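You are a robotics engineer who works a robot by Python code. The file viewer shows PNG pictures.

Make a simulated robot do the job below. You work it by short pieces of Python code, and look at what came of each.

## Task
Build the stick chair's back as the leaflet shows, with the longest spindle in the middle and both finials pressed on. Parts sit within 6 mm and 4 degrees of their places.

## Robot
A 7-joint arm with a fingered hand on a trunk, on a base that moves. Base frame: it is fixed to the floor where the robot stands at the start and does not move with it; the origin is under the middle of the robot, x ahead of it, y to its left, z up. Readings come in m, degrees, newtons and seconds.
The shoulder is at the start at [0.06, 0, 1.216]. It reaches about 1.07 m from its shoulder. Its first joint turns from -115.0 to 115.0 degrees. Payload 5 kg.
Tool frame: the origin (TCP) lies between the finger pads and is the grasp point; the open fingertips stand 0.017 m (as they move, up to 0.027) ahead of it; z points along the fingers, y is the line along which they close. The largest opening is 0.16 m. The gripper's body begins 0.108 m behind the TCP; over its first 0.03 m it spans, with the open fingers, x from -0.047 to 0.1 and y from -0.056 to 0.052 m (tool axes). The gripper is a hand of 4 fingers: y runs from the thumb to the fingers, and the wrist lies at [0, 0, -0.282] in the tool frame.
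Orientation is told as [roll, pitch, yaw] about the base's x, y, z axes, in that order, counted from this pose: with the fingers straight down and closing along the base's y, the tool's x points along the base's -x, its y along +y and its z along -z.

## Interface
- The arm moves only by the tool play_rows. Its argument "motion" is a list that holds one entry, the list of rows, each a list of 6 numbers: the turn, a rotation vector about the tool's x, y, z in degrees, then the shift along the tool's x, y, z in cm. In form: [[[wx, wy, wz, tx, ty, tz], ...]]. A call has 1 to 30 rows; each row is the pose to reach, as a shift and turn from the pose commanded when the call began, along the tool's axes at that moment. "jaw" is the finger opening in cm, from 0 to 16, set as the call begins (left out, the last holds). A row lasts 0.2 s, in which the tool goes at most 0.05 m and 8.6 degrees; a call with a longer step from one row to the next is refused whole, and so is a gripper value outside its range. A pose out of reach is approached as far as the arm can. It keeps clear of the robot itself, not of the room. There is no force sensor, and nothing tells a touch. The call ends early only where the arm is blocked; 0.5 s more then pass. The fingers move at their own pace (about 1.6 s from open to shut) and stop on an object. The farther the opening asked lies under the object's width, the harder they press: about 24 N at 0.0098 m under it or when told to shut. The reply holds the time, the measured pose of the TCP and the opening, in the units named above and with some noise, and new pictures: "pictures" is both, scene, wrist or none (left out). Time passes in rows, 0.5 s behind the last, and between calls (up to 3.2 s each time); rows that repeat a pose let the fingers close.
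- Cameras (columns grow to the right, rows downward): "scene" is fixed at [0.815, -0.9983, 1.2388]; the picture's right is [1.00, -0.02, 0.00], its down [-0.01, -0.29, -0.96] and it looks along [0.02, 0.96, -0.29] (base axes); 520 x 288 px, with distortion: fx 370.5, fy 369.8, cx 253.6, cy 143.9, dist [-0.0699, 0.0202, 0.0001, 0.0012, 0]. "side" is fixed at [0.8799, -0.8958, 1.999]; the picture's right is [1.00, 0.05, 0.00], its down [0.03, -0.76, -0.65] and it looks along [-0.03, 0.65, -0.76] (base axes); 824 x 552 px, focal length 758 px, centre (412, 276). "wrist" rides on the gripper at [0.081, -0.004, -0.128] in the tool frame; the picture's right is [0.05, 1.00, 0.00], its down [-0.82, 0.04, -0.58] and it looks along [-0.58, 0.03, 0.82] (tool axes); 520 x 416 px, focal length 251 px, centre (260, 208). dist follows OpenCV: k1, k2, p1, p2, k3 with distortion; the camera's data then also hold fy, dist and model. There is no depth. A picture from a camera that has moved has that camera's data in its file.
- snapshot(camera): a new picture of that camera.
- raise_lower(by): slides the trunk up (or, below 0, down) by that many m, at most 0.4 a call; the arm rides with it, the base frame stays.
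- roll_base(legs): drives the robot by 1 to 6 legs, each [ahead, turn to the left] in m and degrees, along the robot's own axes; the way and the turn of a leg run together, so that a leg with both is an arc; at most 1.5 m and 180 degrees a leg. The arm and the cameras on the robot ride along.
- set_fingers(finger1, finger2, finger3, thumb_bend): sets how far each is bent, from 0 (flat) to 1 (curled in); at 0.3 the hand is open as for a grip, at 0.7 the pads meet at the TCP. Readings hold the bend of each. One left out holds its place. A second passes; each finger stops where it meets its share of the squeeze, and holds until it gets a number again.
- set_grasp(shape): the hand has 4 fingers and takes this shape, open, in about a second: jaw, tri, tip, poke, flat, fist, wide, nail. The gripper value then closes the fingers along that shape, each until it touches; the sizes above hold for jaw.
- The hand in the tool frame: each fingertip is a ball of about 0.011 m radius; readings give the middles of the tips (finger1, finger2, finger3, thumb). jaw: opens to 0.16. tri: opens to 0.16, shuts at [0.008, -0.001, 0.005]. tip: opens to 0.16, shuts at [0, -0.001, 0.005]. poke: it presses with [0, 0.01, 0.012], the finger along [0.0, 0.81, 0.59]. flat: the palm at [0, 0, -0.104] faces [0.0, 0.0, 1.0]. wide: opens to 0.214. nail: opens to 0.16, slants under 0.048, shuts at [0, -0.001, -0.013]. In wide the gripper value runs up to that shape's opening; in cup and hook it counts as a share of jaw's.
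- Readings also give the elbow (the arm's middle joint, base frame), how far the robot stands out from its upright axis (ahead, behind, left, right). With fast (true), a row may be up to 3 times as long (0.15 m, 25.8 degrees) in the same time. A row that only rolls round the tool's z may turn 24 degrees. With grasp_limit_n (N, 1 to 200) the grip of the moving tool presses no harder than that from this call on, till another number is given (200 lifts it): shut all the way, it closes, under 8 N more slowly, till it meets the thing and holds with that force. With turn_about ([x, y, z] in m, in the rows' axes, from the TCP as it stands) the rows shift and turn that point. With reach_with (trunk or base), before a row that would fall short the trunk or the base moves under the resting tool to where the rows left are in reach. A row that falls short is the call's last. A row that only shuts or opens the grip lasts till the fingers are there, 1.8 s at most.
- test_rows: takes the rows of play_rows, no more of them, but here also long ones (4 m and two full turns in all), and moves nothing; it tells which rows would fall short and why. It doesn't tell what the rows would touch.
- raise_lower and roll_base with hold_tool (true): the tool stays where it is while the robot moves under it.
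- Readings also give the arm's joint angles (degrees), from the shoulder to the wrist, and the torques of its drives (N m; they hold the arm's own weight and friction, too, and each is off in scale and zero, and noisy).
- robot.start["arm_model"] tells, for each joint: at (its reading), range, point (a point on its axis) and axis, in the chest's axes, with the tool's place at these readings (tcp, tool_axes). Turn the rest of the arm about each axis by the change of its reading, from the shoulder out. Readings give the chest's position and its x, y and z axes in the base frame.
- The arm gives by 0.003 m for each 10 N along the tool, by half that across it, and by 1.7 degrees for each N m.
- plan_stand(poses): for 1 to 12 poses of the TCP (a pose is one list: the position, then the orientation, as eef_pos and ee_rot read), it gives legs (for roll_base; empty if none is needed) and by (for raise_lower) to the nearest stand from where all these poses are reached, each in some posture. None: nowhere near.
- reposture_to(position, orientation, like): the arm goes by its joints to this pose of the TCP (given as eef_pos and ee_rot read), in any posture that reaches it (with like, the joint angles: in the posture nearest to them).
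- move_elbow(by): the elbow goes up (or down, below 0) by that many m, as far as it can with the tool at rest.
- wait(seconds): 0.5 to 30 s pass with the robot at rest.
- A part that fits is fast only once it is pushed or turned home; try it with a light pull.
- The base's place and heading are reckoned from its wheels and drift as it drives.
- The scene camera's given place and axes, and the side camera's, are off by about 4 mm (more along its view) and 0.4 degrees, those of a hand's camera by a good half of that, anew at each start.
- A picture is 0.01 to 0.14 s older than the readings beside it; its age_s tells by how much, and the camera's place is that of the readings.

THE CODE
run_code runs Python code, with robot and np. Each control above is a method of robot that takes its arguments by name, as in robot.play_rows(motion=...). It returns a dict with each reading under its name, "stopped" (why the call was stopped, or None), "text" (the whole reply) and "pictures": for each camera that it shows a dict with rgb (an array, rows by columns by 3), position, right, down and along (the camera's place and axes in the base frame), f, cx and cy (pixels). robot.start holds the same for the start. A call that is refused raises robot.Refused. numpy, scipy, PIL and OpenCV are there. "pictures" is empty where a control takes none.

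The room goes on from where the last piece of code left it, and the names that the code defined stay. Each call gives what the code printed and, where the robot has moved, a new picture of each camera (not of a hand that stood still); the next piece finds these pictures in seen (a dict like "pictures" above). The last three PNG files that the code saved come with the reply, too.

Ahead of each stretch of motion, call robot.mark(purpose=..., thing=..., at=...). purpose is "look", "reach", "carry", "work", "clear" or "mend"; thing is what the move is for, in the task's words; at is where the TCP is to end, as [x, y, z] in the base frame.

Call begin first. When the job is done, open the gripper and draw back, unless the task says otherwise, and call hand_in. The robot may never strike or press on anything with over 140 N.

Request:
begin()

```text
The code runs in /workdir/runs/start0.
clock: 0.0
eef_pos: [0.5023, -0.2532, 1.1326]
ee_rot: [0.0, 0.0, -0.1]
opening: 0.16
shape: jaw
bend: [0.3, 0.3, 0.3, 0.3]
fingertips: [[0.0296, 0.09, 0.0073], [0.0001, 0.0899, 0.0065], [-0.0303, 0.0901, 0.0066], [0.0001, -0.0917, 0.0041]]
joint angles: [68.1, 22.5, 47.2, 103.1, -39.0, 73.5, -124.9]
joint torques: [-0.68, -19.65, 2.51, -11.09, 0.13, 0.26, -0.3]
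elbow: [0.1501, -0.1497, 1.5627]
trunk travel left (down, up): [-0.825, 0.165]
robot x, y, heading: [-0.0021, 0.0014, -0.0]
stands out: [0.568, 0.302, 0.345, 0.361]
chest position: [-0.0003, -0.0, 1.2151]
chest axes: [[1.0, 0.0, 0.0], [0.0, 1.0, 0.0], [0.0, 0.0, 1.0]]
at 0 s; pictures: scene, wrist, side
```

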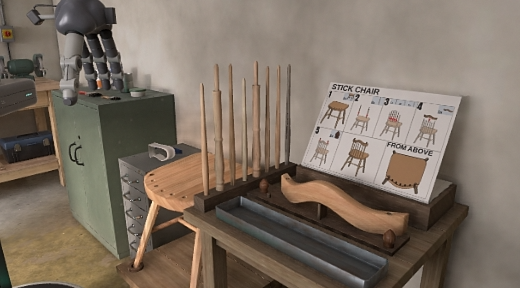

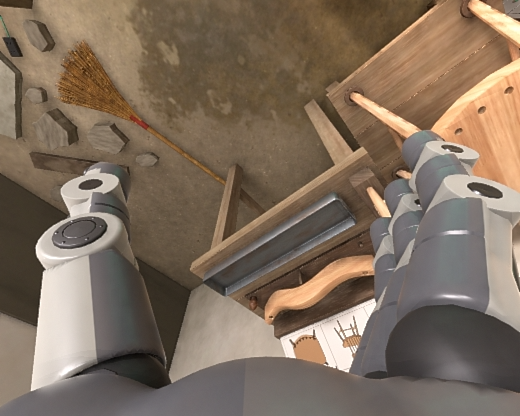

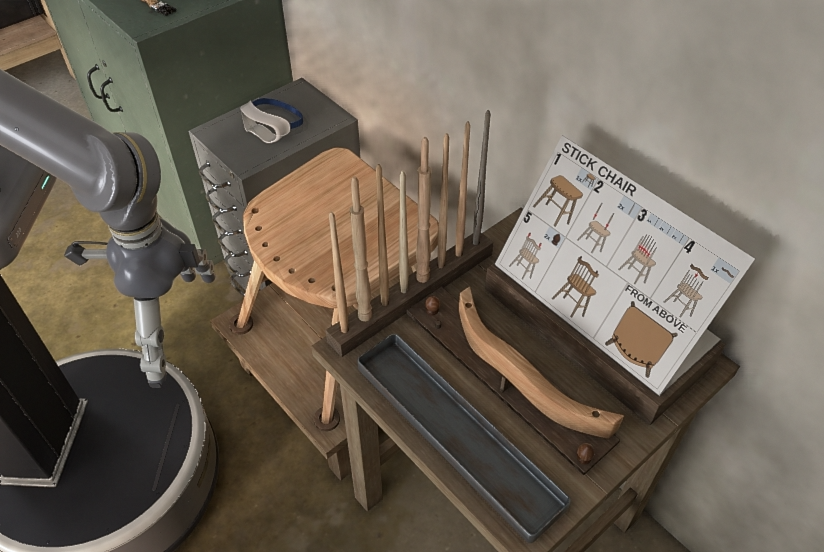

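```python
import numpy as np, cv2, os
from PIL import Image
print(robot.start.keys())
for k,v in robot.start['pictures'].items():
    print(k, {a:(b if a!='rgb' else b.shape) for a,b in v.items()})
print(robot.start['arm_model'])
print(robot.start['text'])
P0=robot.start['pictures']
def crop(img,x0,y0,x1,y1,s,name,interp=cv2.INTER_CUBIC):
    c=cv2.resize(np.ascontiguousarray(img[y0:y1,x0:x1]),None,fx=s,fy=s,interpolation=interp)
    Image.fromarray(c).save(name); return c
crop(P0['side']['rgb'],485,125,765,405,4,'a.png')
crop(P0['side']['rgb'],230,95,510,365,4,'b.png')
crop(P0['scene']['rgb'],130,50,480,288,3.5,'c.png')
```

```text
dict_keys(['stopped', 'text', 'clock', 'eef_pos', 'ee_rot', 'opening', 'shape', 'bend', 'fingertips', 'joint angles', 'joint torques', 'elbow', 'trunk travel left (down, up)', 'robot x, y, heading', 'stands out', 'chest position', 'chest axes', 'pictures', 'arm_model'])
scene {'position': array([ 0.815 , -0.9983,  1.2388]), 'right': array([ 0.9998, -0.0205,  0.    ]), 'down': array([-0.006 , -0.2898, -0.9571]), 'along': array([ 0.0197,  0.9569, -0.2899]), 'f': 370.5, 'cx': 253.6, 'cy': 143.9, 'fy': 369.8, 'dist': array([-0.0699,  0.0202,  0.0001,  0.0012,  0.    ]), 'model': 'radial', 'age_s': 0.055, 'rgb': (288, 520, 3)}
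wrist {'position': array([ 0.4218, -0.2557,  1.2612]), 'right': array([-5.130e-02,  9.987e-01,  9.000e-04]), 'down': array([0.8155, 0.0413, 0.5774]), 'along': array([ 0.5766,  0.0304, -0.8165]), 'f': 251.1, 'cx': 260.0, 'cy': 208.0, 'age_s': 0.022, 'rgb': (416, 520, 3)}
side {'position': array([ 0.8799, -0.8958,  1.999 ]), 'right': array([0.999 , 0.0456, 0.    ]), 'down': array([ 0.0347, -0.7594, -0.6496]), 'along': array([-0.0297,  0.649 , -0.7602]), 'f': 758.3, 'cx': 412.0, 'cy': 276.0, 'age_s': 0.033, 'rgb': (552, 824, 3)}
{'at': [68.1, 22.47, 47.19, 103.09, -38.96, 73.55, -124.87], 'range': [[-112.0, 112.0], [-18.0, 155.0], [-147.0, 147.0], [2.0, 147.0], [-164.0, 164.0], [-164.0, 164.0], [-172.0, 172.0]], 'point': [[0.06, 0.0, -0.0999], [0.06, 0.0, 0.0001], [0.0765, -0.0411, 0.1073], [0.1513, -0.1494, 0.3473], [0.273, -0.1935, 0.3224], [0.5026, -0.2525, 0.1988], [0.5026, -0.2526, 0.1288]], 'axis': [[0.0, 0.0, -1.0], [0.9278, 0.373, 0.0], [0.1425, -0.3546, 0.9241], [0.3777, 0.8825, 0.2804], [0.8588, -0.2207, -0.4623], [0.4954, 0.71, -0.5005], [0.0001, -0.0005, -1.0]], 'slides': [False, False, False, False, False, False, False], 'tcp': [0.5026, -0.2527, -0.0829], 'tool_axes': [[-1.0, 0.0003, -0.0001], [0.0003, 1.0, -0.0005], [0.0001, -0.0005, -1.0]]}
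clock: 0.0
eef_pos: [0.5023, -0.2532, 1.1326]
ee_rot: [0.0, 0.0, -0.1]
opening: 0.16
shape: jaw
bend: [0.3, 0.3, 0.3, 0.3]
fingertips: [[0.0296, 0.09, 0.0073], [0.0001, 0.0899, 0.0065], [-0.0303, 0.0901, 0.0066], [0.0001, -0.0917, 0.0041]]
joint angles: [68.1, 22.5, 47.2, 103.1, -39.0, 73.5, -124.9]
joint torques: [-0.68, -19.65, 2.51, -11.09, 0.13, 0.26, -0.3]
elbow: [0.1501, -0.1497, 1.5627]
trunk travel left (down, up): [-0.825, 0.165]
robot x, y, heading: [-0.0021, 0.0014, -0.0]
stands out: [0.568, 0.302, 0.345, 0.361]
chest position: [-0.0003, -0.0, 1.2151]
chest axes: [[1.0, 0.0, 0.0], [0.0, 1.0, 0.0], [0.0, 0.0, 1.0]]
at 0 s; pictures: a.png, b.png, c.png
```

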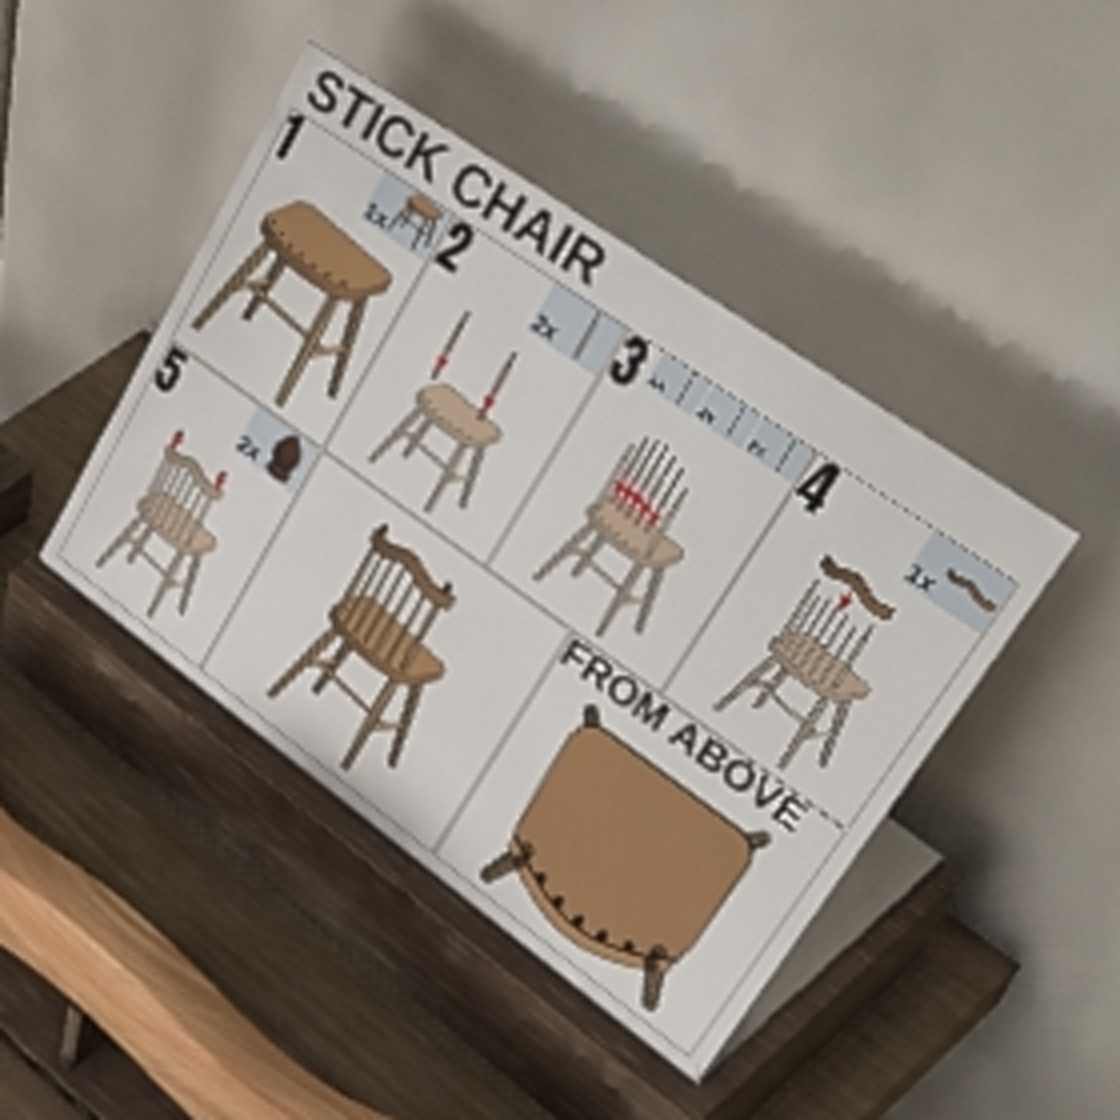

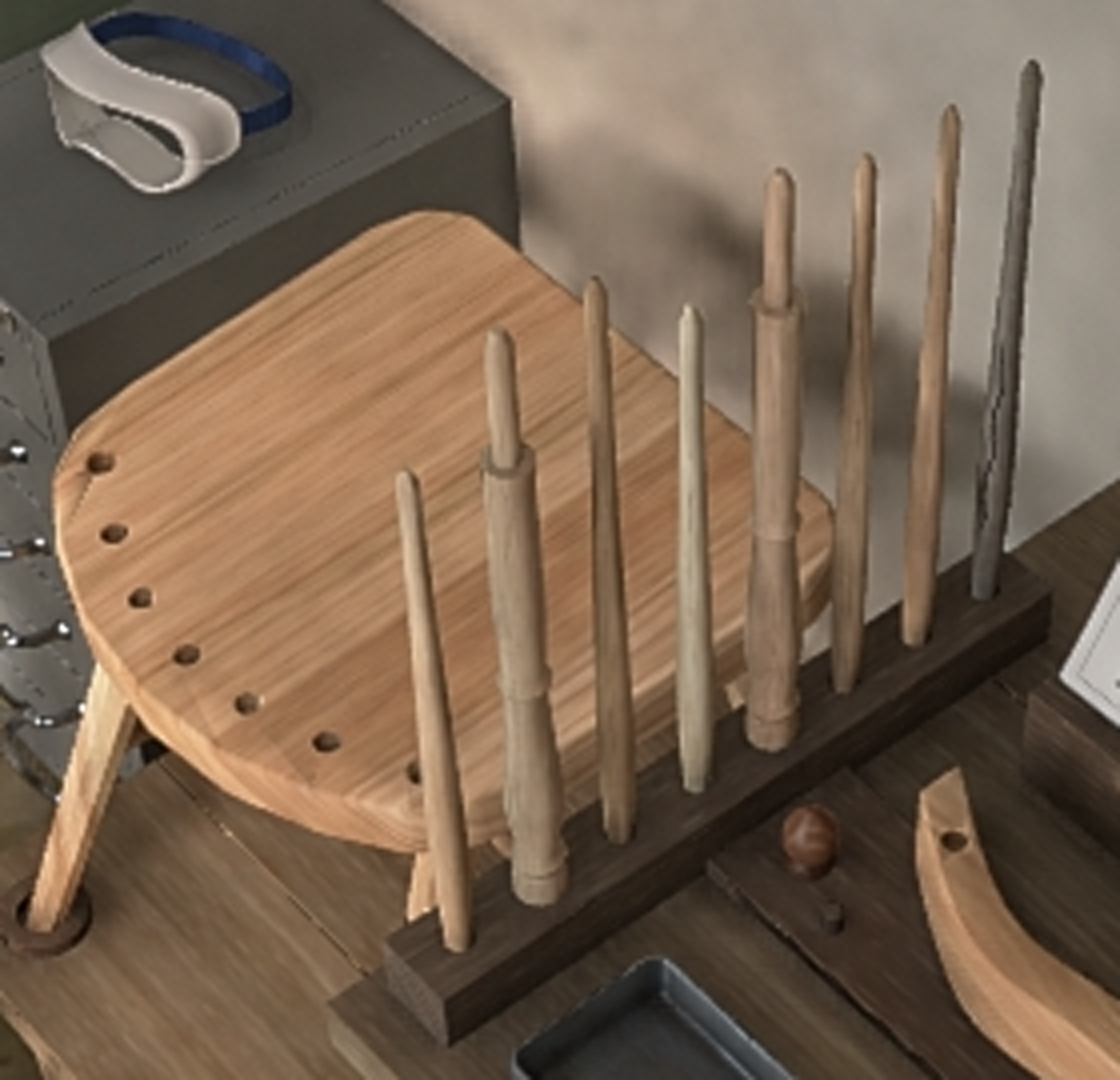

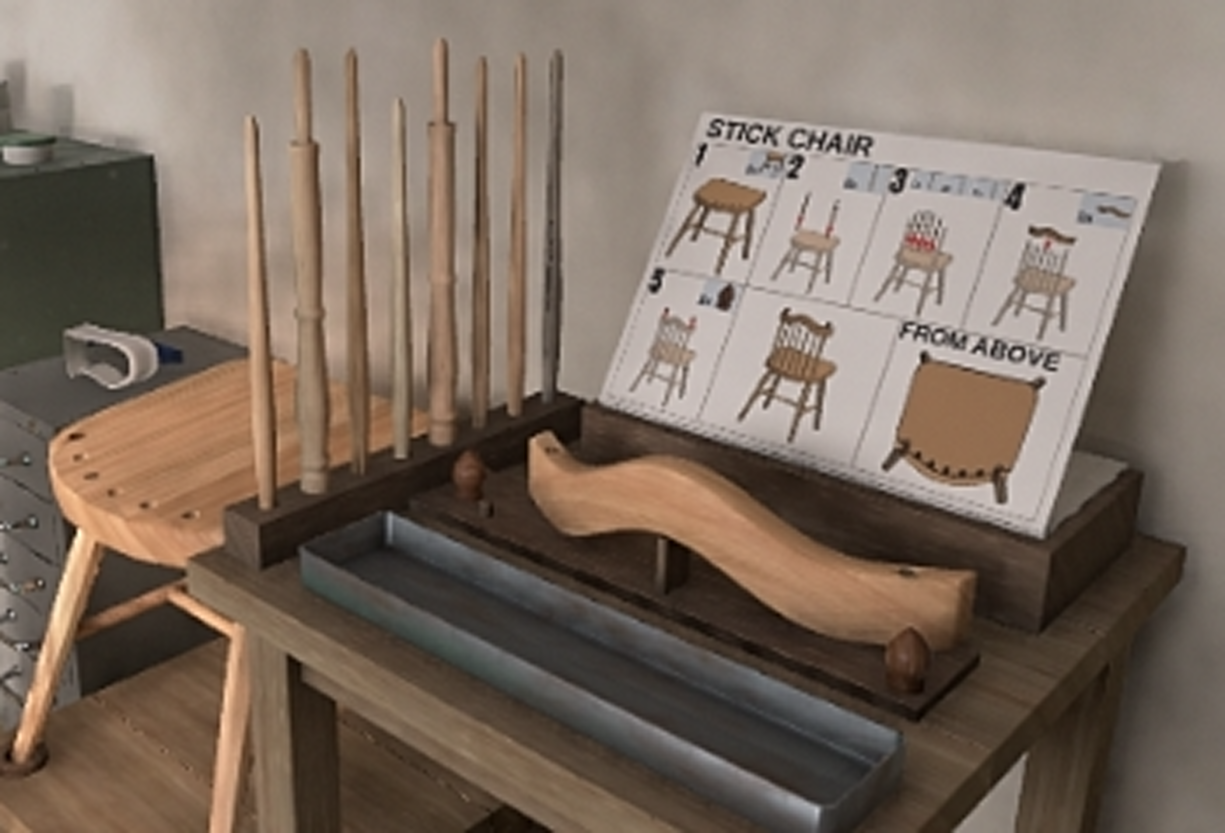

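```python
def avg(cam,n=12):
    ims=[];p=None
    for i in range(n):
        r=robot.snapshot(camera=cam); p=r['pictures'][cam]; ims.append(p['rgb'].astype(np.float32))
    q=dict(p); q['rgbf']=np.mean(ims,0); q['rgb']=np.clip(q['rgbf']+.5,0,255).astype(np.uint8); q['std']=np.std(ims,0).mean()
    return q
S0=avg('side',10); C0=avg('scene',10); W0=avg('wrist',6)
print(S0['std'],C0['std'],W0['std'])
print(robot.snapshot(camera='side')['text'])
crop(S0['rgb'],590,175,700,290,10,'a.png',cv2.INTER_LANCZOS4)
crop(S0['rgb'],410,100,510,270,7,'b.png',cv2.INTER_LANCZOS4)
crop(S0['rgb'],410,275,640,485,5,'c.png',cv2.INTER_LANCZOS4)
```

```text
0.7063815 0.7064588 7.788534
taken
at 0 s; pictures: a.png, b.png, c.png
```

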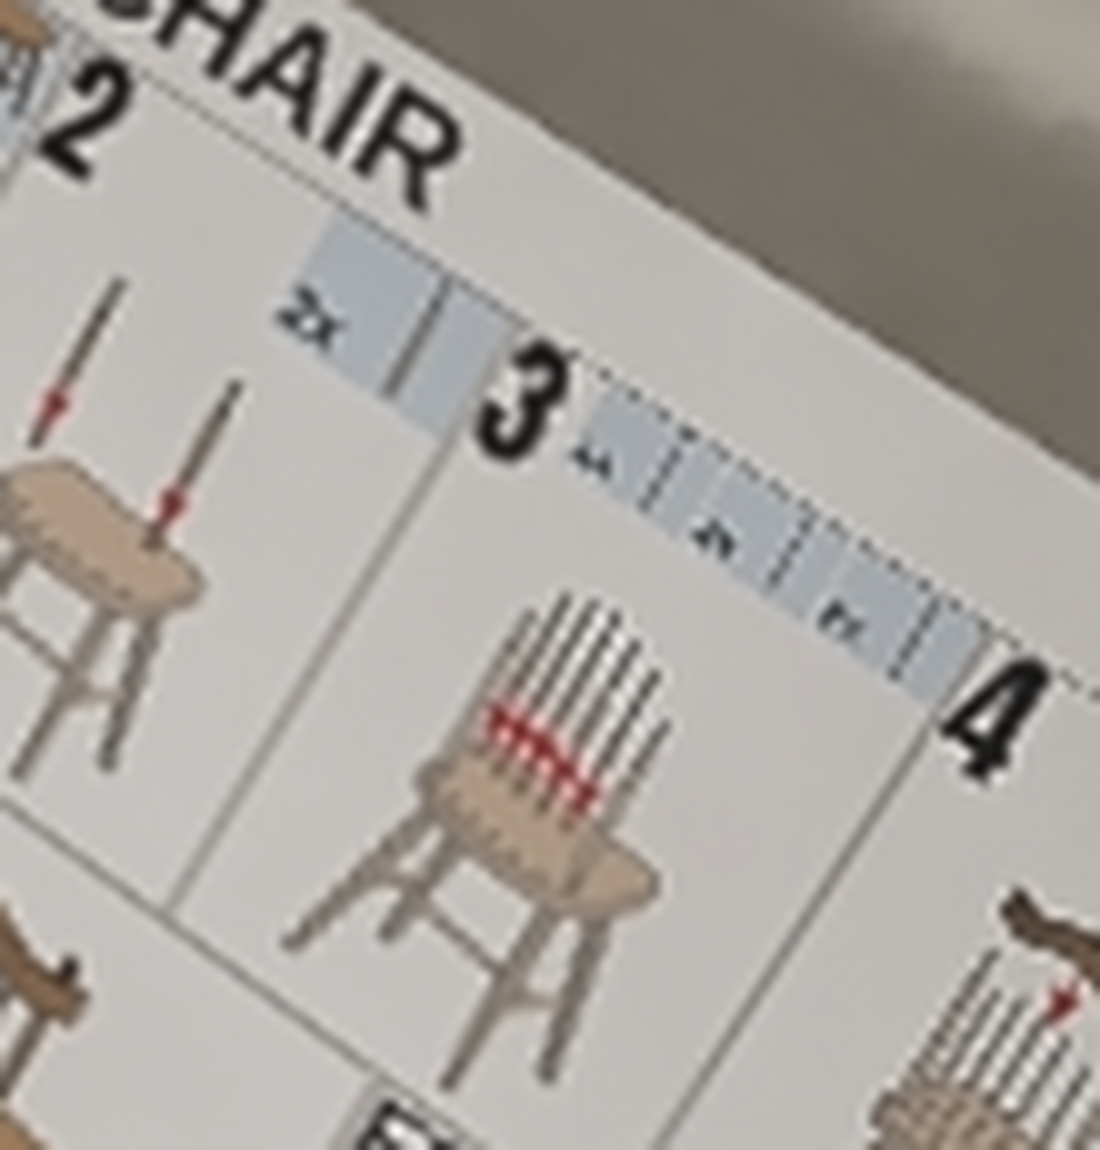

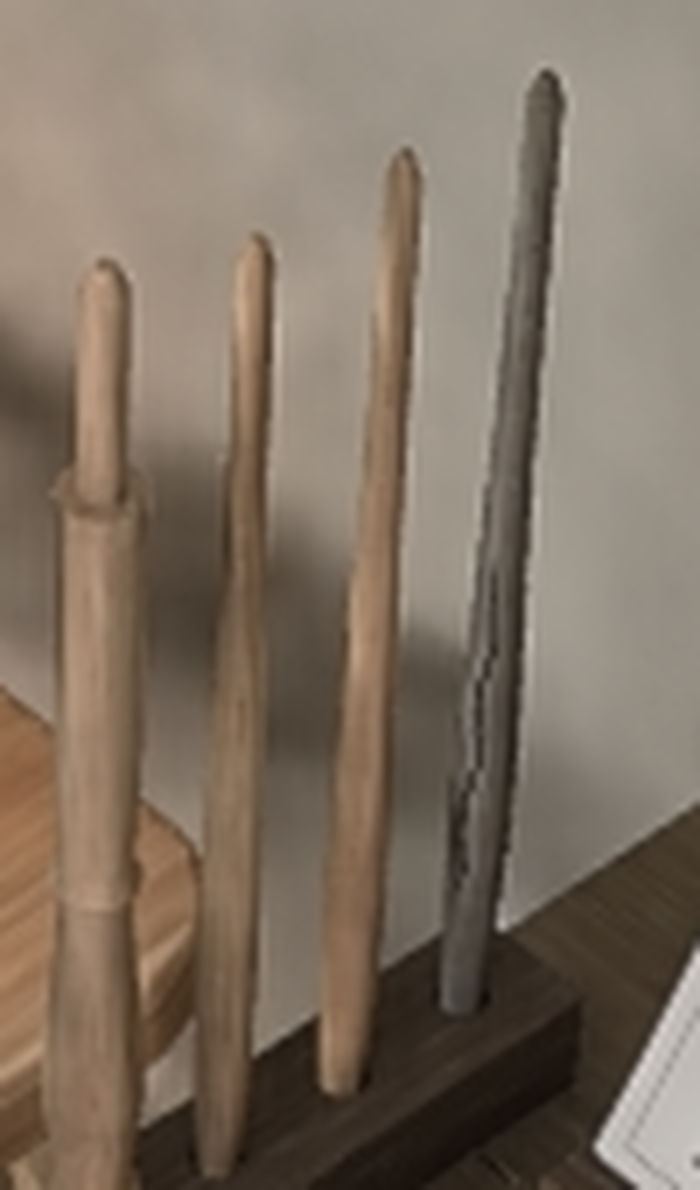

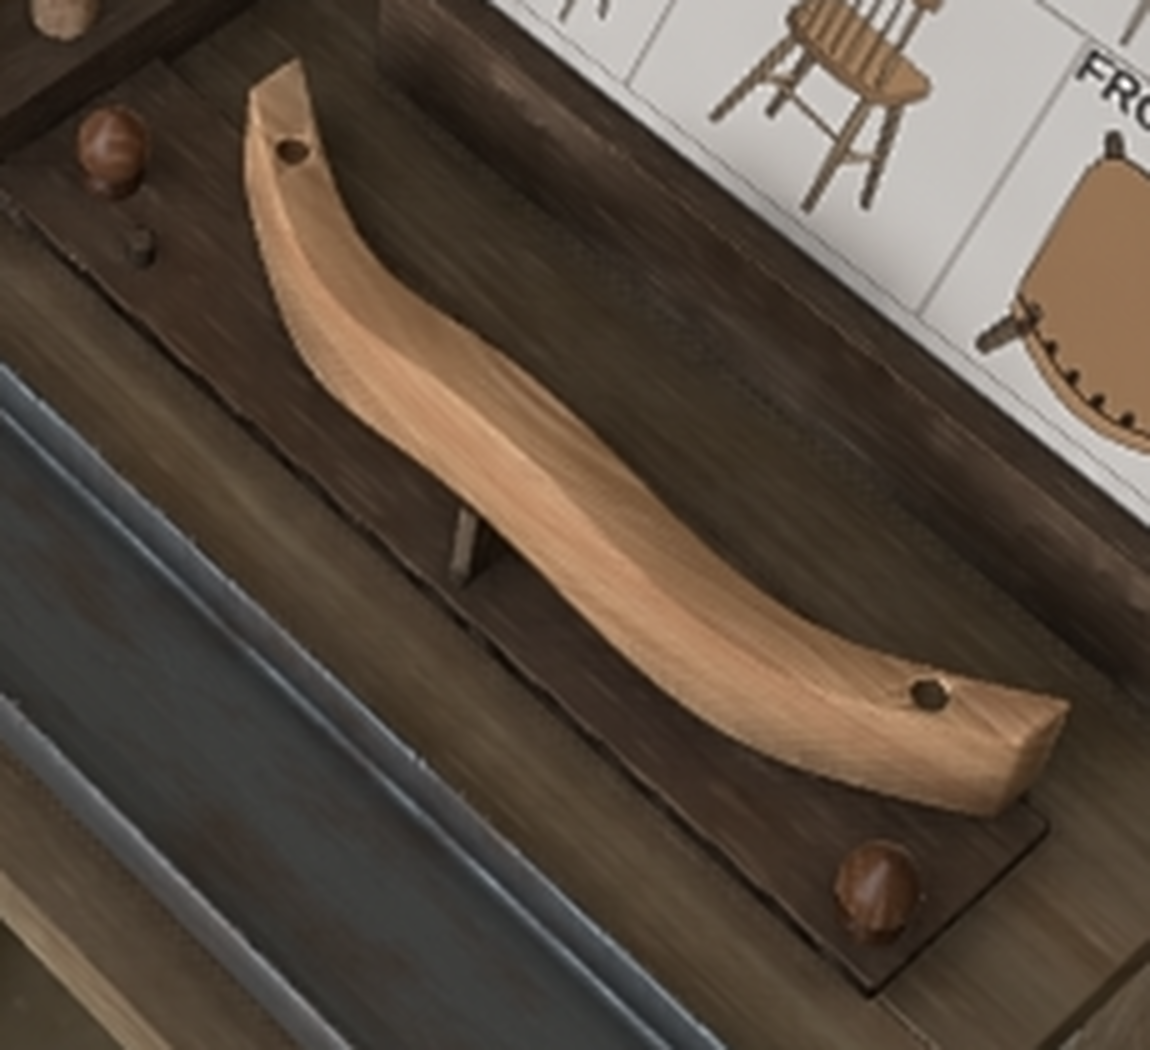

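```python
from scipy.spatial.transform import Rotation as Rot
from scipy.optimize import least_squares
from PIL import ImageDraw
def camR(c): return np.array([c['right'],c['down'],c['along']],float)
def orth(R):
    u,s,vt=np.linalg.svd(R); return u@vt
def proj(c,X):
    X=np.atleast_2d(np.array(X,float)); Y=(X-c['position'])@orth(camR(c)).T
    x=Y[:,0]/Y[:,2]; y=Y[:,1]/Y[:,2]
    if 'dist' in c:
        k1,k2,p1,p2,k3=c['dist']; r2=x*x+y*y; d=1+k1*r2+k2*r2**2+k3*r2**3
        x,y=x*d+2*p1*x*y+p2*(r2+2*x*x), y*d+p1*(r2+2*y*y)+2*p2*x*y
    return np.stack([c['f']*x+c['cx'],c.get('fy',c['f'])*y+c['cy']],1)
def ray(c,uv):
    x0=(uv[0]-c['cx'])/c['f']; y0=(uv[1]-c['cy'])/c.get('fy',c['f']); x,y=x0,y0
    if 'dist' in c:
        k1,k2,p1,p2,k3=c['dist']
        for i in range(20):
            r2=x*x+y*y; d=1+k1*r2+k2*r2**2+k3*r2**3
            x,y=(x0-2*p1*x*y-p2*(r2+2*x*x))/d,(y0-p1*(r2+2*y*y)-2*p2*x*y)/d
    v=orth(camR(c)).T@np.array([x,y,1.]); return v/np.linalg.norm(v)
def tri(obs):
    A=np.zeros((3,3));b=np.zeros(3)
    for c,uv in obs:
        d=ray(c,uv);M=np.eye(3)-np.outer(d,d);A+=M;b+=M@c['position']
    X=np.linalg.solve(A,b)
    X=least_squares(lambda X:np.concatenate([proj(c,X)[0]-uv for c,uv in obs]),X).x
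    return X,[np.round(proj(c,X)[0]-uv,2) for c,uv in obs]
def onz(c,uv,z):
    d=ray(c,uv);return c['position']+d*(z-c['position'][2])/d[2]
# pixel coordinates: continuous, pixel i spans i..i+1
def zoom(c,x0,y0,x1,y1,s,name=None,pts=None,step=10,gain=1.0,lines=None,gamma=1.0):
    img=c['rgbf'] if 'rgbf' in c else c['rgb'].astype(np.float32)
    H,W=img.shape[:2]; x0=int(max(0,x0));y0=int(max(0,y0));x1=int(min(W,x1));y1=int(min(H,y1))
    a=cv2.resize(np.ascontiguousarray(img[y0:y1,x0:x1]),None,fx=s,fy=s,interpolation=cv2.INTER_CUBIC)
    a=255*np.clip(a*gain/255,0,1)**gamma
    im=Image.fromarray(a.astype(np.uint8)); d=ImageDraw.Draw(im)
    if step:
        for x in range((x0//step+1)*step,x1,step):
            d.line([((x-x0)*s,0),((x-x0)*s,8)],fill=(255,255,0)); d.text(((x-x0)*s+2,8),str(x),fill=(255,255,0))
            for y in range((y0//step+1)*step,y1,step): d.ellipse([(x-x0)*s-1,(y-y0)*s-1,(x-x0)*s+1,(y-y0)*s+1],fill=(0,255,255))
        for y in range((y0//step+1)*step,y1,step):
            d.line([(0,(y-y0)*s),(8,(y-y0)*s)],fill=(255,255,0)); d.text((10,(y-y0)*s-5),str(y),fill=(255,255,0))
    if pts is not None:
        for u,v in pts:
            u=(u-x0)*s;v=(v-y0)*s; d.line([(u-5,v),(u+5,v)],fill=(255,0,0)); d.line([(u,v-5),(u,v+5)],fill=(255,0,0))
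    if lines is not None:
        for L in lines:
            d.line([((u-x0)*s,(v-y0)*s) for u,v in L],fill=(0,255,0))
    if name: im.save(name)
    return im
zoom(C0,135,150,225,225,12,'a.png',gamma=.8)
zoom(C0,190,50,310,210,7,'b.png',gamma=.8)
zoom(C0,245,160,425,265,7,'c.png',gamma=.7)
```

```text
at 0 s; pictures: a.png, b.png, c.png
```

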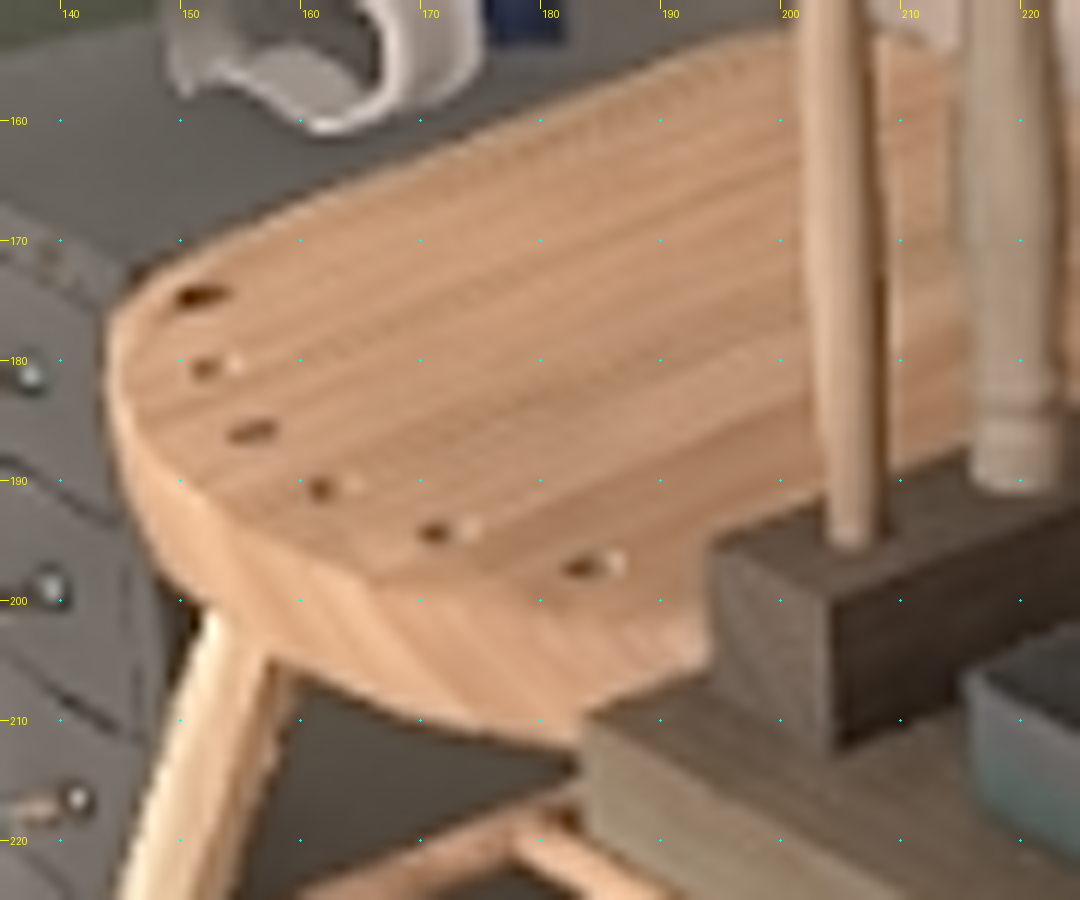

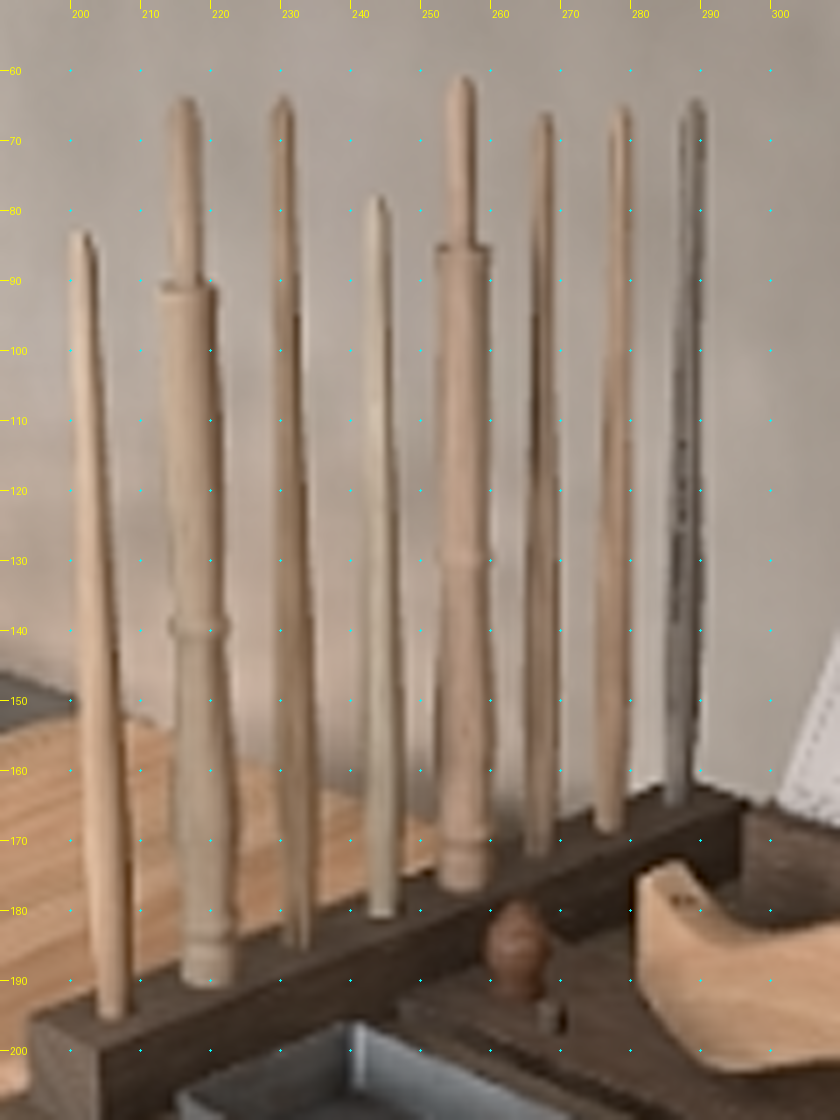

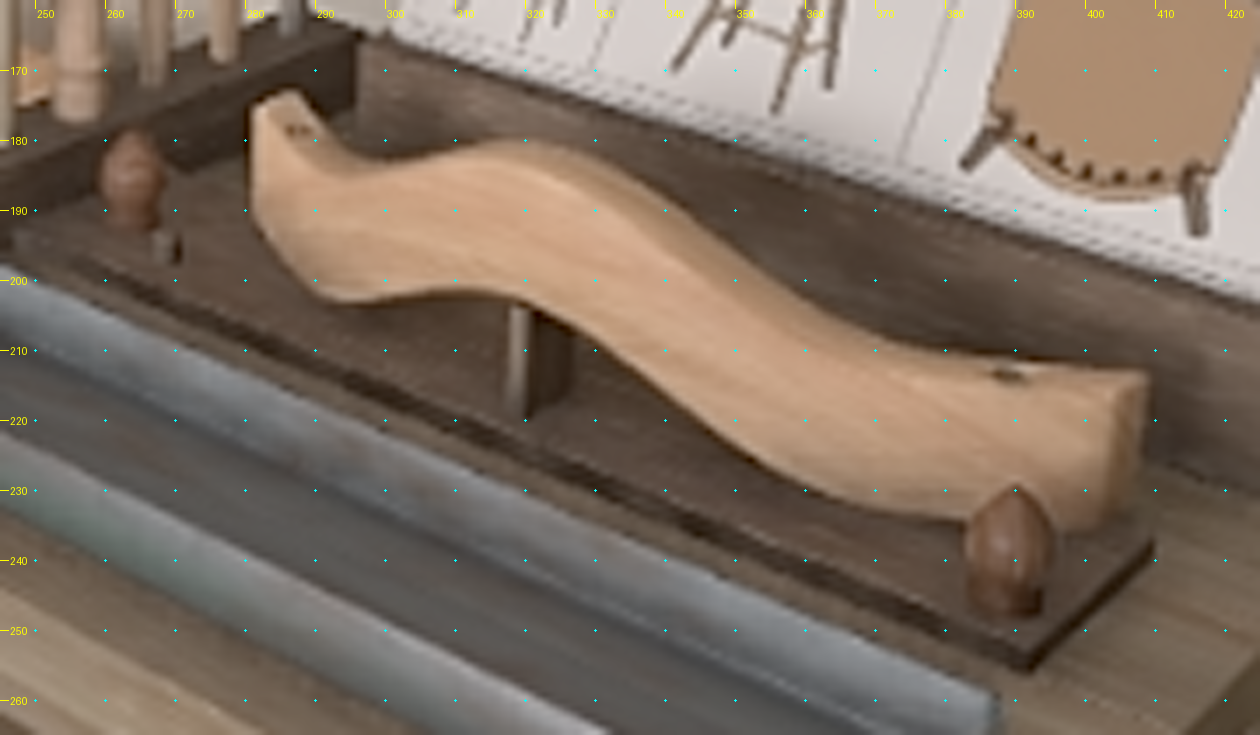

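```python
zoom(S0,235,190,355,315,9,'a.png',gamma=.9)
zoom(S0,315,100,505,365,4.5,'b.png',gamma=.8)
zoom(W0,330,0,520,260,4.5,'c.png',gamma=.9)
```

```text
at 0 s; pictures: a.png, b.png, c.png
```

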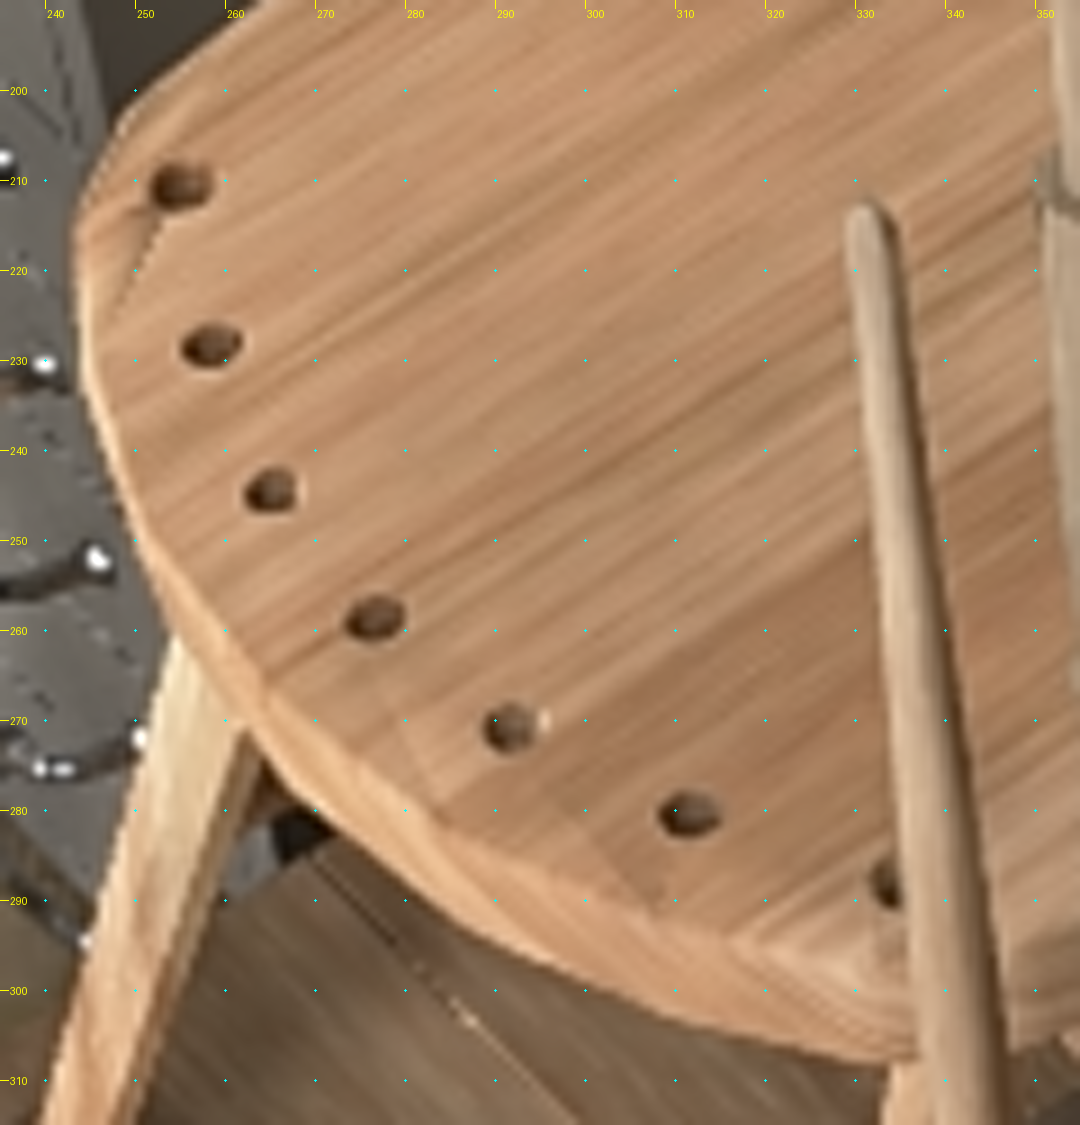

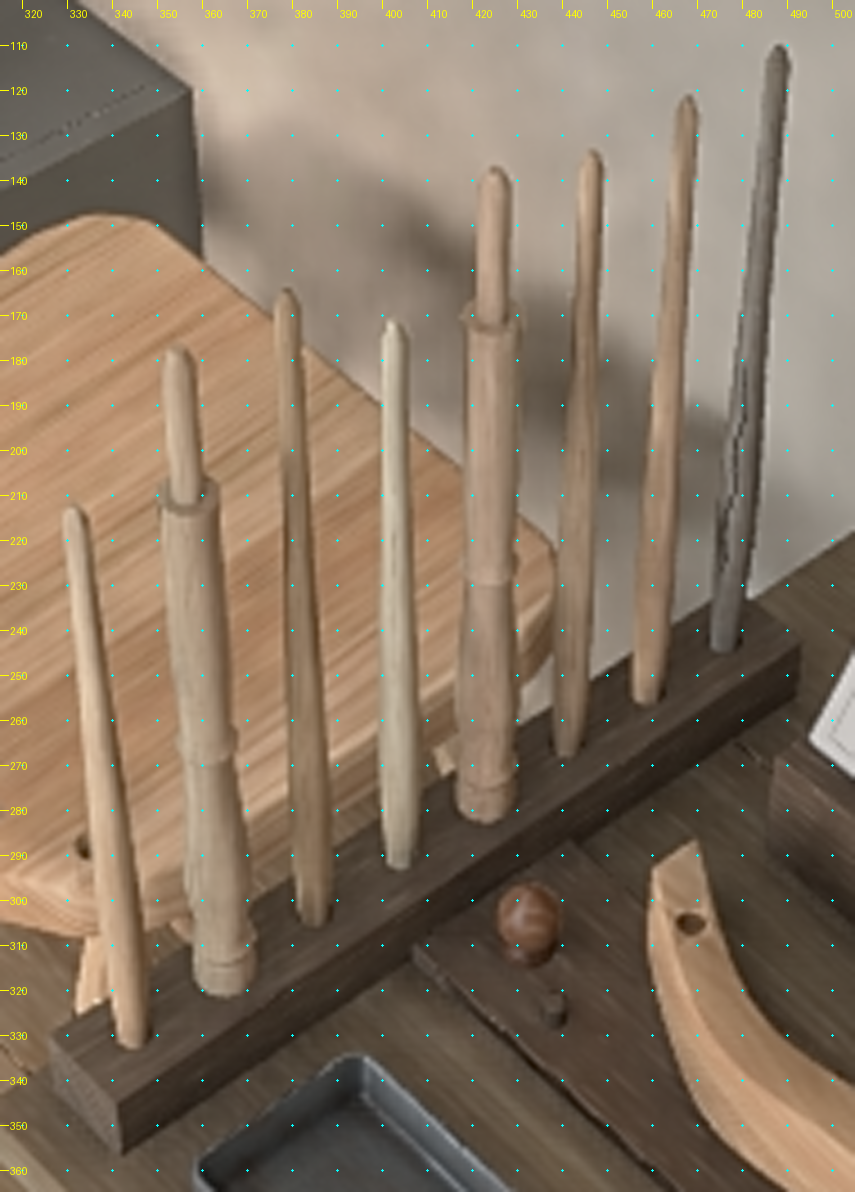

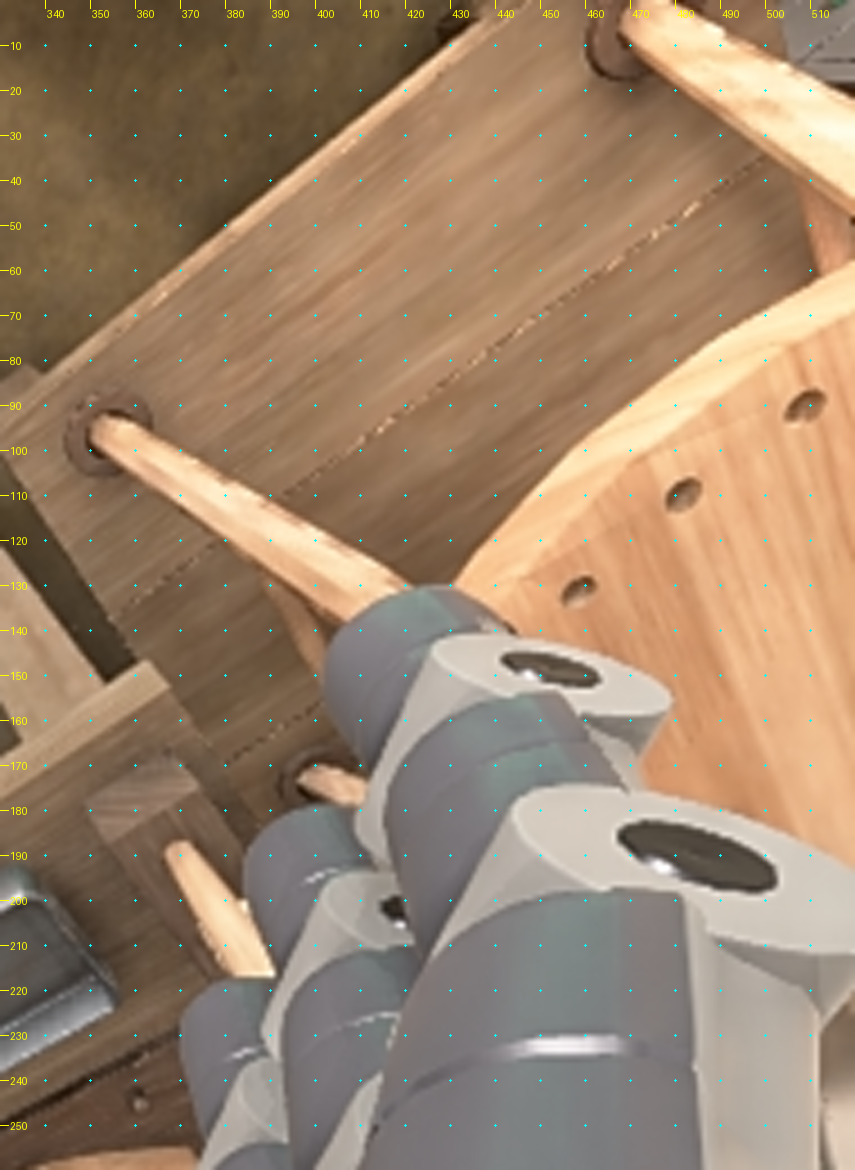

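```python
np.set_printoptions(precision=4,suppress=True,linewidth=160)
pts={
'h0':dict(s=(255.2,210.6),c=(151.8,174.6)),
'h1':dict(s=(258.5,228.4),c=(153.0,180.5)),
'h2':dict(s=(265.4,244.4),c=(156.3,185.9)),
'h3':dict(s=(276.6,258.6),c=(162.8,190.6),w=(508.6,90.0)),
'h4':dict(s=(292.0,270.7),c=(172.2,194.2),w=(481.7,109.7)),
'h5':dict(s=(311.5,280.5),c=(184.3,197.1),w=(458.6,131.2)),
't0':dict(s=(331.5,212.4),c=(201.7,82.8)),
't1':dict(s=(354.5,176.8),c=(216.4,63.8)),
't2':dict(s=(378.8,164.2),c=(230.4,63.4)),
't3':dict(s=(402.6,171.0),c=(243.8,77.8)),
't4':dict(s=(425.0,137.2),c=(256.0,60.7)),
't5':dict(s=(446.8,133.4),c=(267.8,66.0)),
't6':dict(s=(467.8,121.3),c=(278.8,64.8)),
't7':dict(s=(488.2,110.0),c=(289.3,63.8)),
'b0':dict(s=(344.6,330.5),c=(206.2,194.6),w=(369.5,189.5)),
'b1':dict(s=(365.0,316.5),c=(219.8,189.8)),
'b2':dict(s=(385.0,303.5),c=(232.5,185.0)),
'b3':dict(s=(404.0,290.8),c=(244.8,180.3)),
'b4':dict(s=(423.0,278.5),c=(256.3,176.3)),
'b5':dict(s=(441.2,265.8),c=(266.8,171.8)),
'b6':dict(s=(458.8,254.2),c=(277.0,168.2)),
'b7':dict(s=(476.2,243.0),c=(286.8,164.3)),
'sh1':dict(s=(357.2,210.0),c=(217.0,90.8)),
'sh4':dict(s=(424.3,169.8),c=(256.1,85.2)),
'rackA':dict(s=(342.0,343.5),c=(204.3,199.8),w=(349.6,180.0)),
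'rackB':dict(s=(326.2,331.0),c=(194.2,195.5),w=(369.0,167.0)),
'rackC':dict(s=(342.2,356.5),c=(204.6,212.5)),
'rh0':dict(s=(468.4,305.3),c=(287.6,178.6)),
'rh1':dict(s=(596.0,413.8),c=(389.3,213.3)),
'f0':dict(s=(432.5,304.2),c=(264.0,186.2)),
'f1':dict(s=(585.6,451.8),c=(389.3,238.8)),
'plate':dict(s=(584.0,474.0),c=(391.8,255.8)),
'lfTR':dict(s=(755.0,259.0),c=(462.0,96.6)),
'lfTL':dict(s=(562.3,135.3),c=(330.8,82.0)),
'lfBR':dict(s=(659.8,395.3),c=(428.5,203.8)),
'lfBL':dict(s=(495.0,263.5),c=(301.0,164.5)),
}
cams0=dict(s=S0,c=C0,w=W0)
X0={}
for k,o in pts.items():
    X,res=tri([(cams0[a],np.array(b)) for a,b in o.items() if a!='w']); X0[k]=X
    print(k,X,res, (proj(W0,X)[0]-o['w']) if 'w' in o else '')
```

```text
h0 [0.4288 0.4282 0.6764] [array([-0.74,  0.04]), array([1.23, 0.04])] 
h1 [0.4471 0.3699 0.6741] [array([-0.73,  0.04]), array([1.19, 0.04])] 
h2 [0.4722 0.3197 0.6722] [array([-0.83,  0.04]), array([1.34, 0.05])] 
h3 [0.5061 0.2763 0.6717] [array([-0.8 ,  0.03]), array([1.28, 0.05])] [-6.5563  3.2377]
h4 [0.5485 0.2386 0.674 ] [array([-0.8 ,  0.02]), array([1.25, 0.06])] [-6.3737  3.0252]
h5 [0.5975 0.21   0.6755] [array([-0.88, -0.  ]), array([1.37, 0.07])] [-5.9481  2.5263]
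t0 [ 0.7027 -0.003   1.1088] [array([-1.43, -0.03]), array([2.3 , 0.15])] 
t1 [0.7404 0.0344 1.1558] [array([-1.35, -0.06]), array([2.24, 0.16])] 
t2 [0.7777 0.0697 1.1539] [array([-1.37, -0.1 ]), array([2.32, 0.17])] 
t3 [0.8153 0.1053 1.1088] [array([-1.34, -0.13]), array([2.26, 0.18])] 
t4 [0.8527 0.1414 1.1559] [array([-1.35, -0.16]), array([2.36, 0.2 ])] 
t5 [0.8907 0.1772 1.1369] [array([-1.29, -0.18]), array([2.27, 0.2 ])] 
t6 [0.9281 0.2124 1.1377] [array([-1.23, -0.19]), array([2.2, 0.2])] 
t7 [0.9658 0.2467 1.1381] [array([-1.14, -0.2 ]), array([2.08, 0.2 ])] 
b0 [ 0.7027 -0.0069  0.7841] [array([-1.33, -0.06]), array([1.94, 0.12])] [-4.5818  2.2546]
b1 [0.7399 0.0314 0.782 ] [array([-1.29, -0.09]), array([1.93, 0.13])] 
b2 [0.7778 0.0666 0.7823] [array([-1.38, -0.13]), array([2.09, 0.16])] 
b3 [0.8153 0.1009 0.7836] [array([-1.18, -0.13]), array([1.83, 0.15])] 
b4 [0.8534 0.1372 0.7825] [array([-1.19, -0.16]), array([1.87, 0.16])] 
b5 [0.8907 0.1733 0.784 ] [array([-1.27, -0.19]), array([2.03, 0.19])] 
b6 [0.9281 0.2091 0.7832] [array([-1.2 , -0.21]), array([1.96, 0.19])] 
b7 [0.9659 0.242  0.7853] [array([-1.18, -0.22]), array([1.94, 0.19])] 
sh1 [0.7407 0.0322 1.0817] [array([-1.45, -0.07]), array([2.35, 0.16])] 
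sh4 [0.8525 0.1406 1.0819] [array([-1.24, -0.15]), array([2.12, 0.18])] 
rackA [ 0.7003 -0.0369  0.7817] [array([-1.42, -0.06]), array([2.05, 0.13])] [1.972  9.7089]
rackB [ 0.6666 -0.0086  0.7823] [array([-1.05, -0.02]), array([1.54, 0.09])] [-0.2172  9.9614]
rackC [ 0.6991 -0.042   0.7442] [array([-1.16, -0.05]), array([1.66, 0.1 ])] 
rh0 [0.9468 0.0484 0.8096] [array([-1.4 , -0.27]), array([2.16, 0.22])] 
rh1 [ 1.1734 -0.1881  0.8105] [array([-1.72, -0.7 ]), array([2.51, 0.39])] 
f0 [0.8754 0.0767 0.7731] [array([-1.15, -0.17]), array([1.77, 0.16])] 
f1 [ 1.156  -0.2439  0.7728] [array([-1.58, -0.65]), array([2.21, 0.35])] 
plate [ 1.1547 -0.2729  0.7453] [array([-1.73, -0.73]), array([2.37, 0.39])] 
lfTR [ 1.3984 -0.046   1.0779] [array([-1.53, -0.79]), array([2.71, 0.43])] 
lfTL [1.1112 0.2576 1.0762] [array([-1.25, -0.32]), array([2.28, 0.25])] 
lfBR [ 1.2928 -0.1462  0.8138] [array([-1.48, -0.71]), array([2.26, 0.38])] 
lfBL [1.0026 0.1575 0.8152] [array([-1.11, -0.24]), array([1.79, 0.19])]
at 0 s; pictures: none, as the robot has not moved
```

```python
def ortho(c,z,xr,yr,res=0.003):
    xs=np.arange(xr[0],xr[1],res); ys=np.arange(yr[1],yr[0],-res)
    G=np.stack(np.meshgrid(xs,ys),-1).reshape(-1,2); X=np.c_[G,np.full(len(G),z)]
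    uv=proj(c,X); dep=(X-c['position'])@c['along']; uv[dep<0.05]=-10
    m=(uv-0.5).reshape(len(ys),len(xs),2).astype(np.float32)
    return cv2.remap(c['rgb'],m[...,0],m[...,1],cv2.INTER_CUBIC)
def gridim(a,xr,yr,res,st=0.2):
    im=Image.fromarray(a); d=ImageDraw.Draw(im)
    for x in np.arange(np.ceil(xr[0]/st)*st,xr[1],st):
        d.line([((x-xr[0])/res,0),((x-xr[0])/res,a.shape[0])],fill=(0,200,200)); d.text(((x-xr[0])/res+2,2),'%.1f'%x,fill=(255,255,0))
    for y in np.arange(np.ceil(yr[0]/st)*st,yr[1],st):
        d.line([(0,(yr[1]-y)/res),(a.shape[1],(yr[1]-y)/res)],fill=(0,200,200)); d.text((2,(yr[1]-y)/res+2),'%.1f'%y,fill=(255,255,0))
    return im
xr=(-0.4,1.6);yr=(-1.5,0.9)
gridim(ortho(W0,0,xr,yr,.0025),xr,yr,.0025).save('a.png')
gridim(ortho(S0,0,xr,yr,.0025),xr,yr,.0025).save('b.png')
def R_from_rpy(rpy): return Rot.from_euler('xyz',rpy,degrees=True).as_matrix()@np.diag([-1.,1,-1])
def rpy_from_R(R): return Rot.from_matrix(R@np.diag([-1.,1,-1])).as_euler('xyz',degrees=True)
st=robot.start; Rt=R_from_rpy(st['ee_rot']); pt=np.array(st['eef_pos'])
camT=dict(position=Rt.T@(W0['position']-pt),right=Rt.T@W0['right'],down=Rt.T@W0['down'],along=Rt.T@W0['along'],f=W0['f'],cx=260.,cy=208.)
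print(camT)
def onx(c,uv,x):
    d=ray(c,uv);return c['position']+d*(x-c['position'][0])/d[0]
for uv,x in [((452.3,148.7),.043),((485,190),.043),((91,184),.013),((79,232),.013)]: print(onx(camT,uv,x))
print(proj(camT,st['fingertips']))
zoom(W0,0,100,520,416,2.4,'c.png',pts=proj(camT,st['fingertips']),step=20)
```

```text
{'position': array([ 0.0805, -0.0026, -0.1286]), 'right': array([ 0.053 ,  0.9986, -0.0009]), 'down': array([-0.8154,  0.0427, -0.5774]), 'along': array([-0.5765,  0.0314,  0.8165]), 'f': 251.1, 'cx': 260.0, 'cy': 208.0}
[ 0.043   0.0832 -0.0246]
[ 0.043   0.0709 -0.0603]
[ 0.013  -0.0841 -0.0184]
[ 0.013  -0.0693 -0.0544]
[[417.2495 150.1285]
 [398.5176 194.6316]
 [382.7449 231.0203]
 [105.735  183.4136]]
at 0 s; pictures: a.png, b.png, c.png
```

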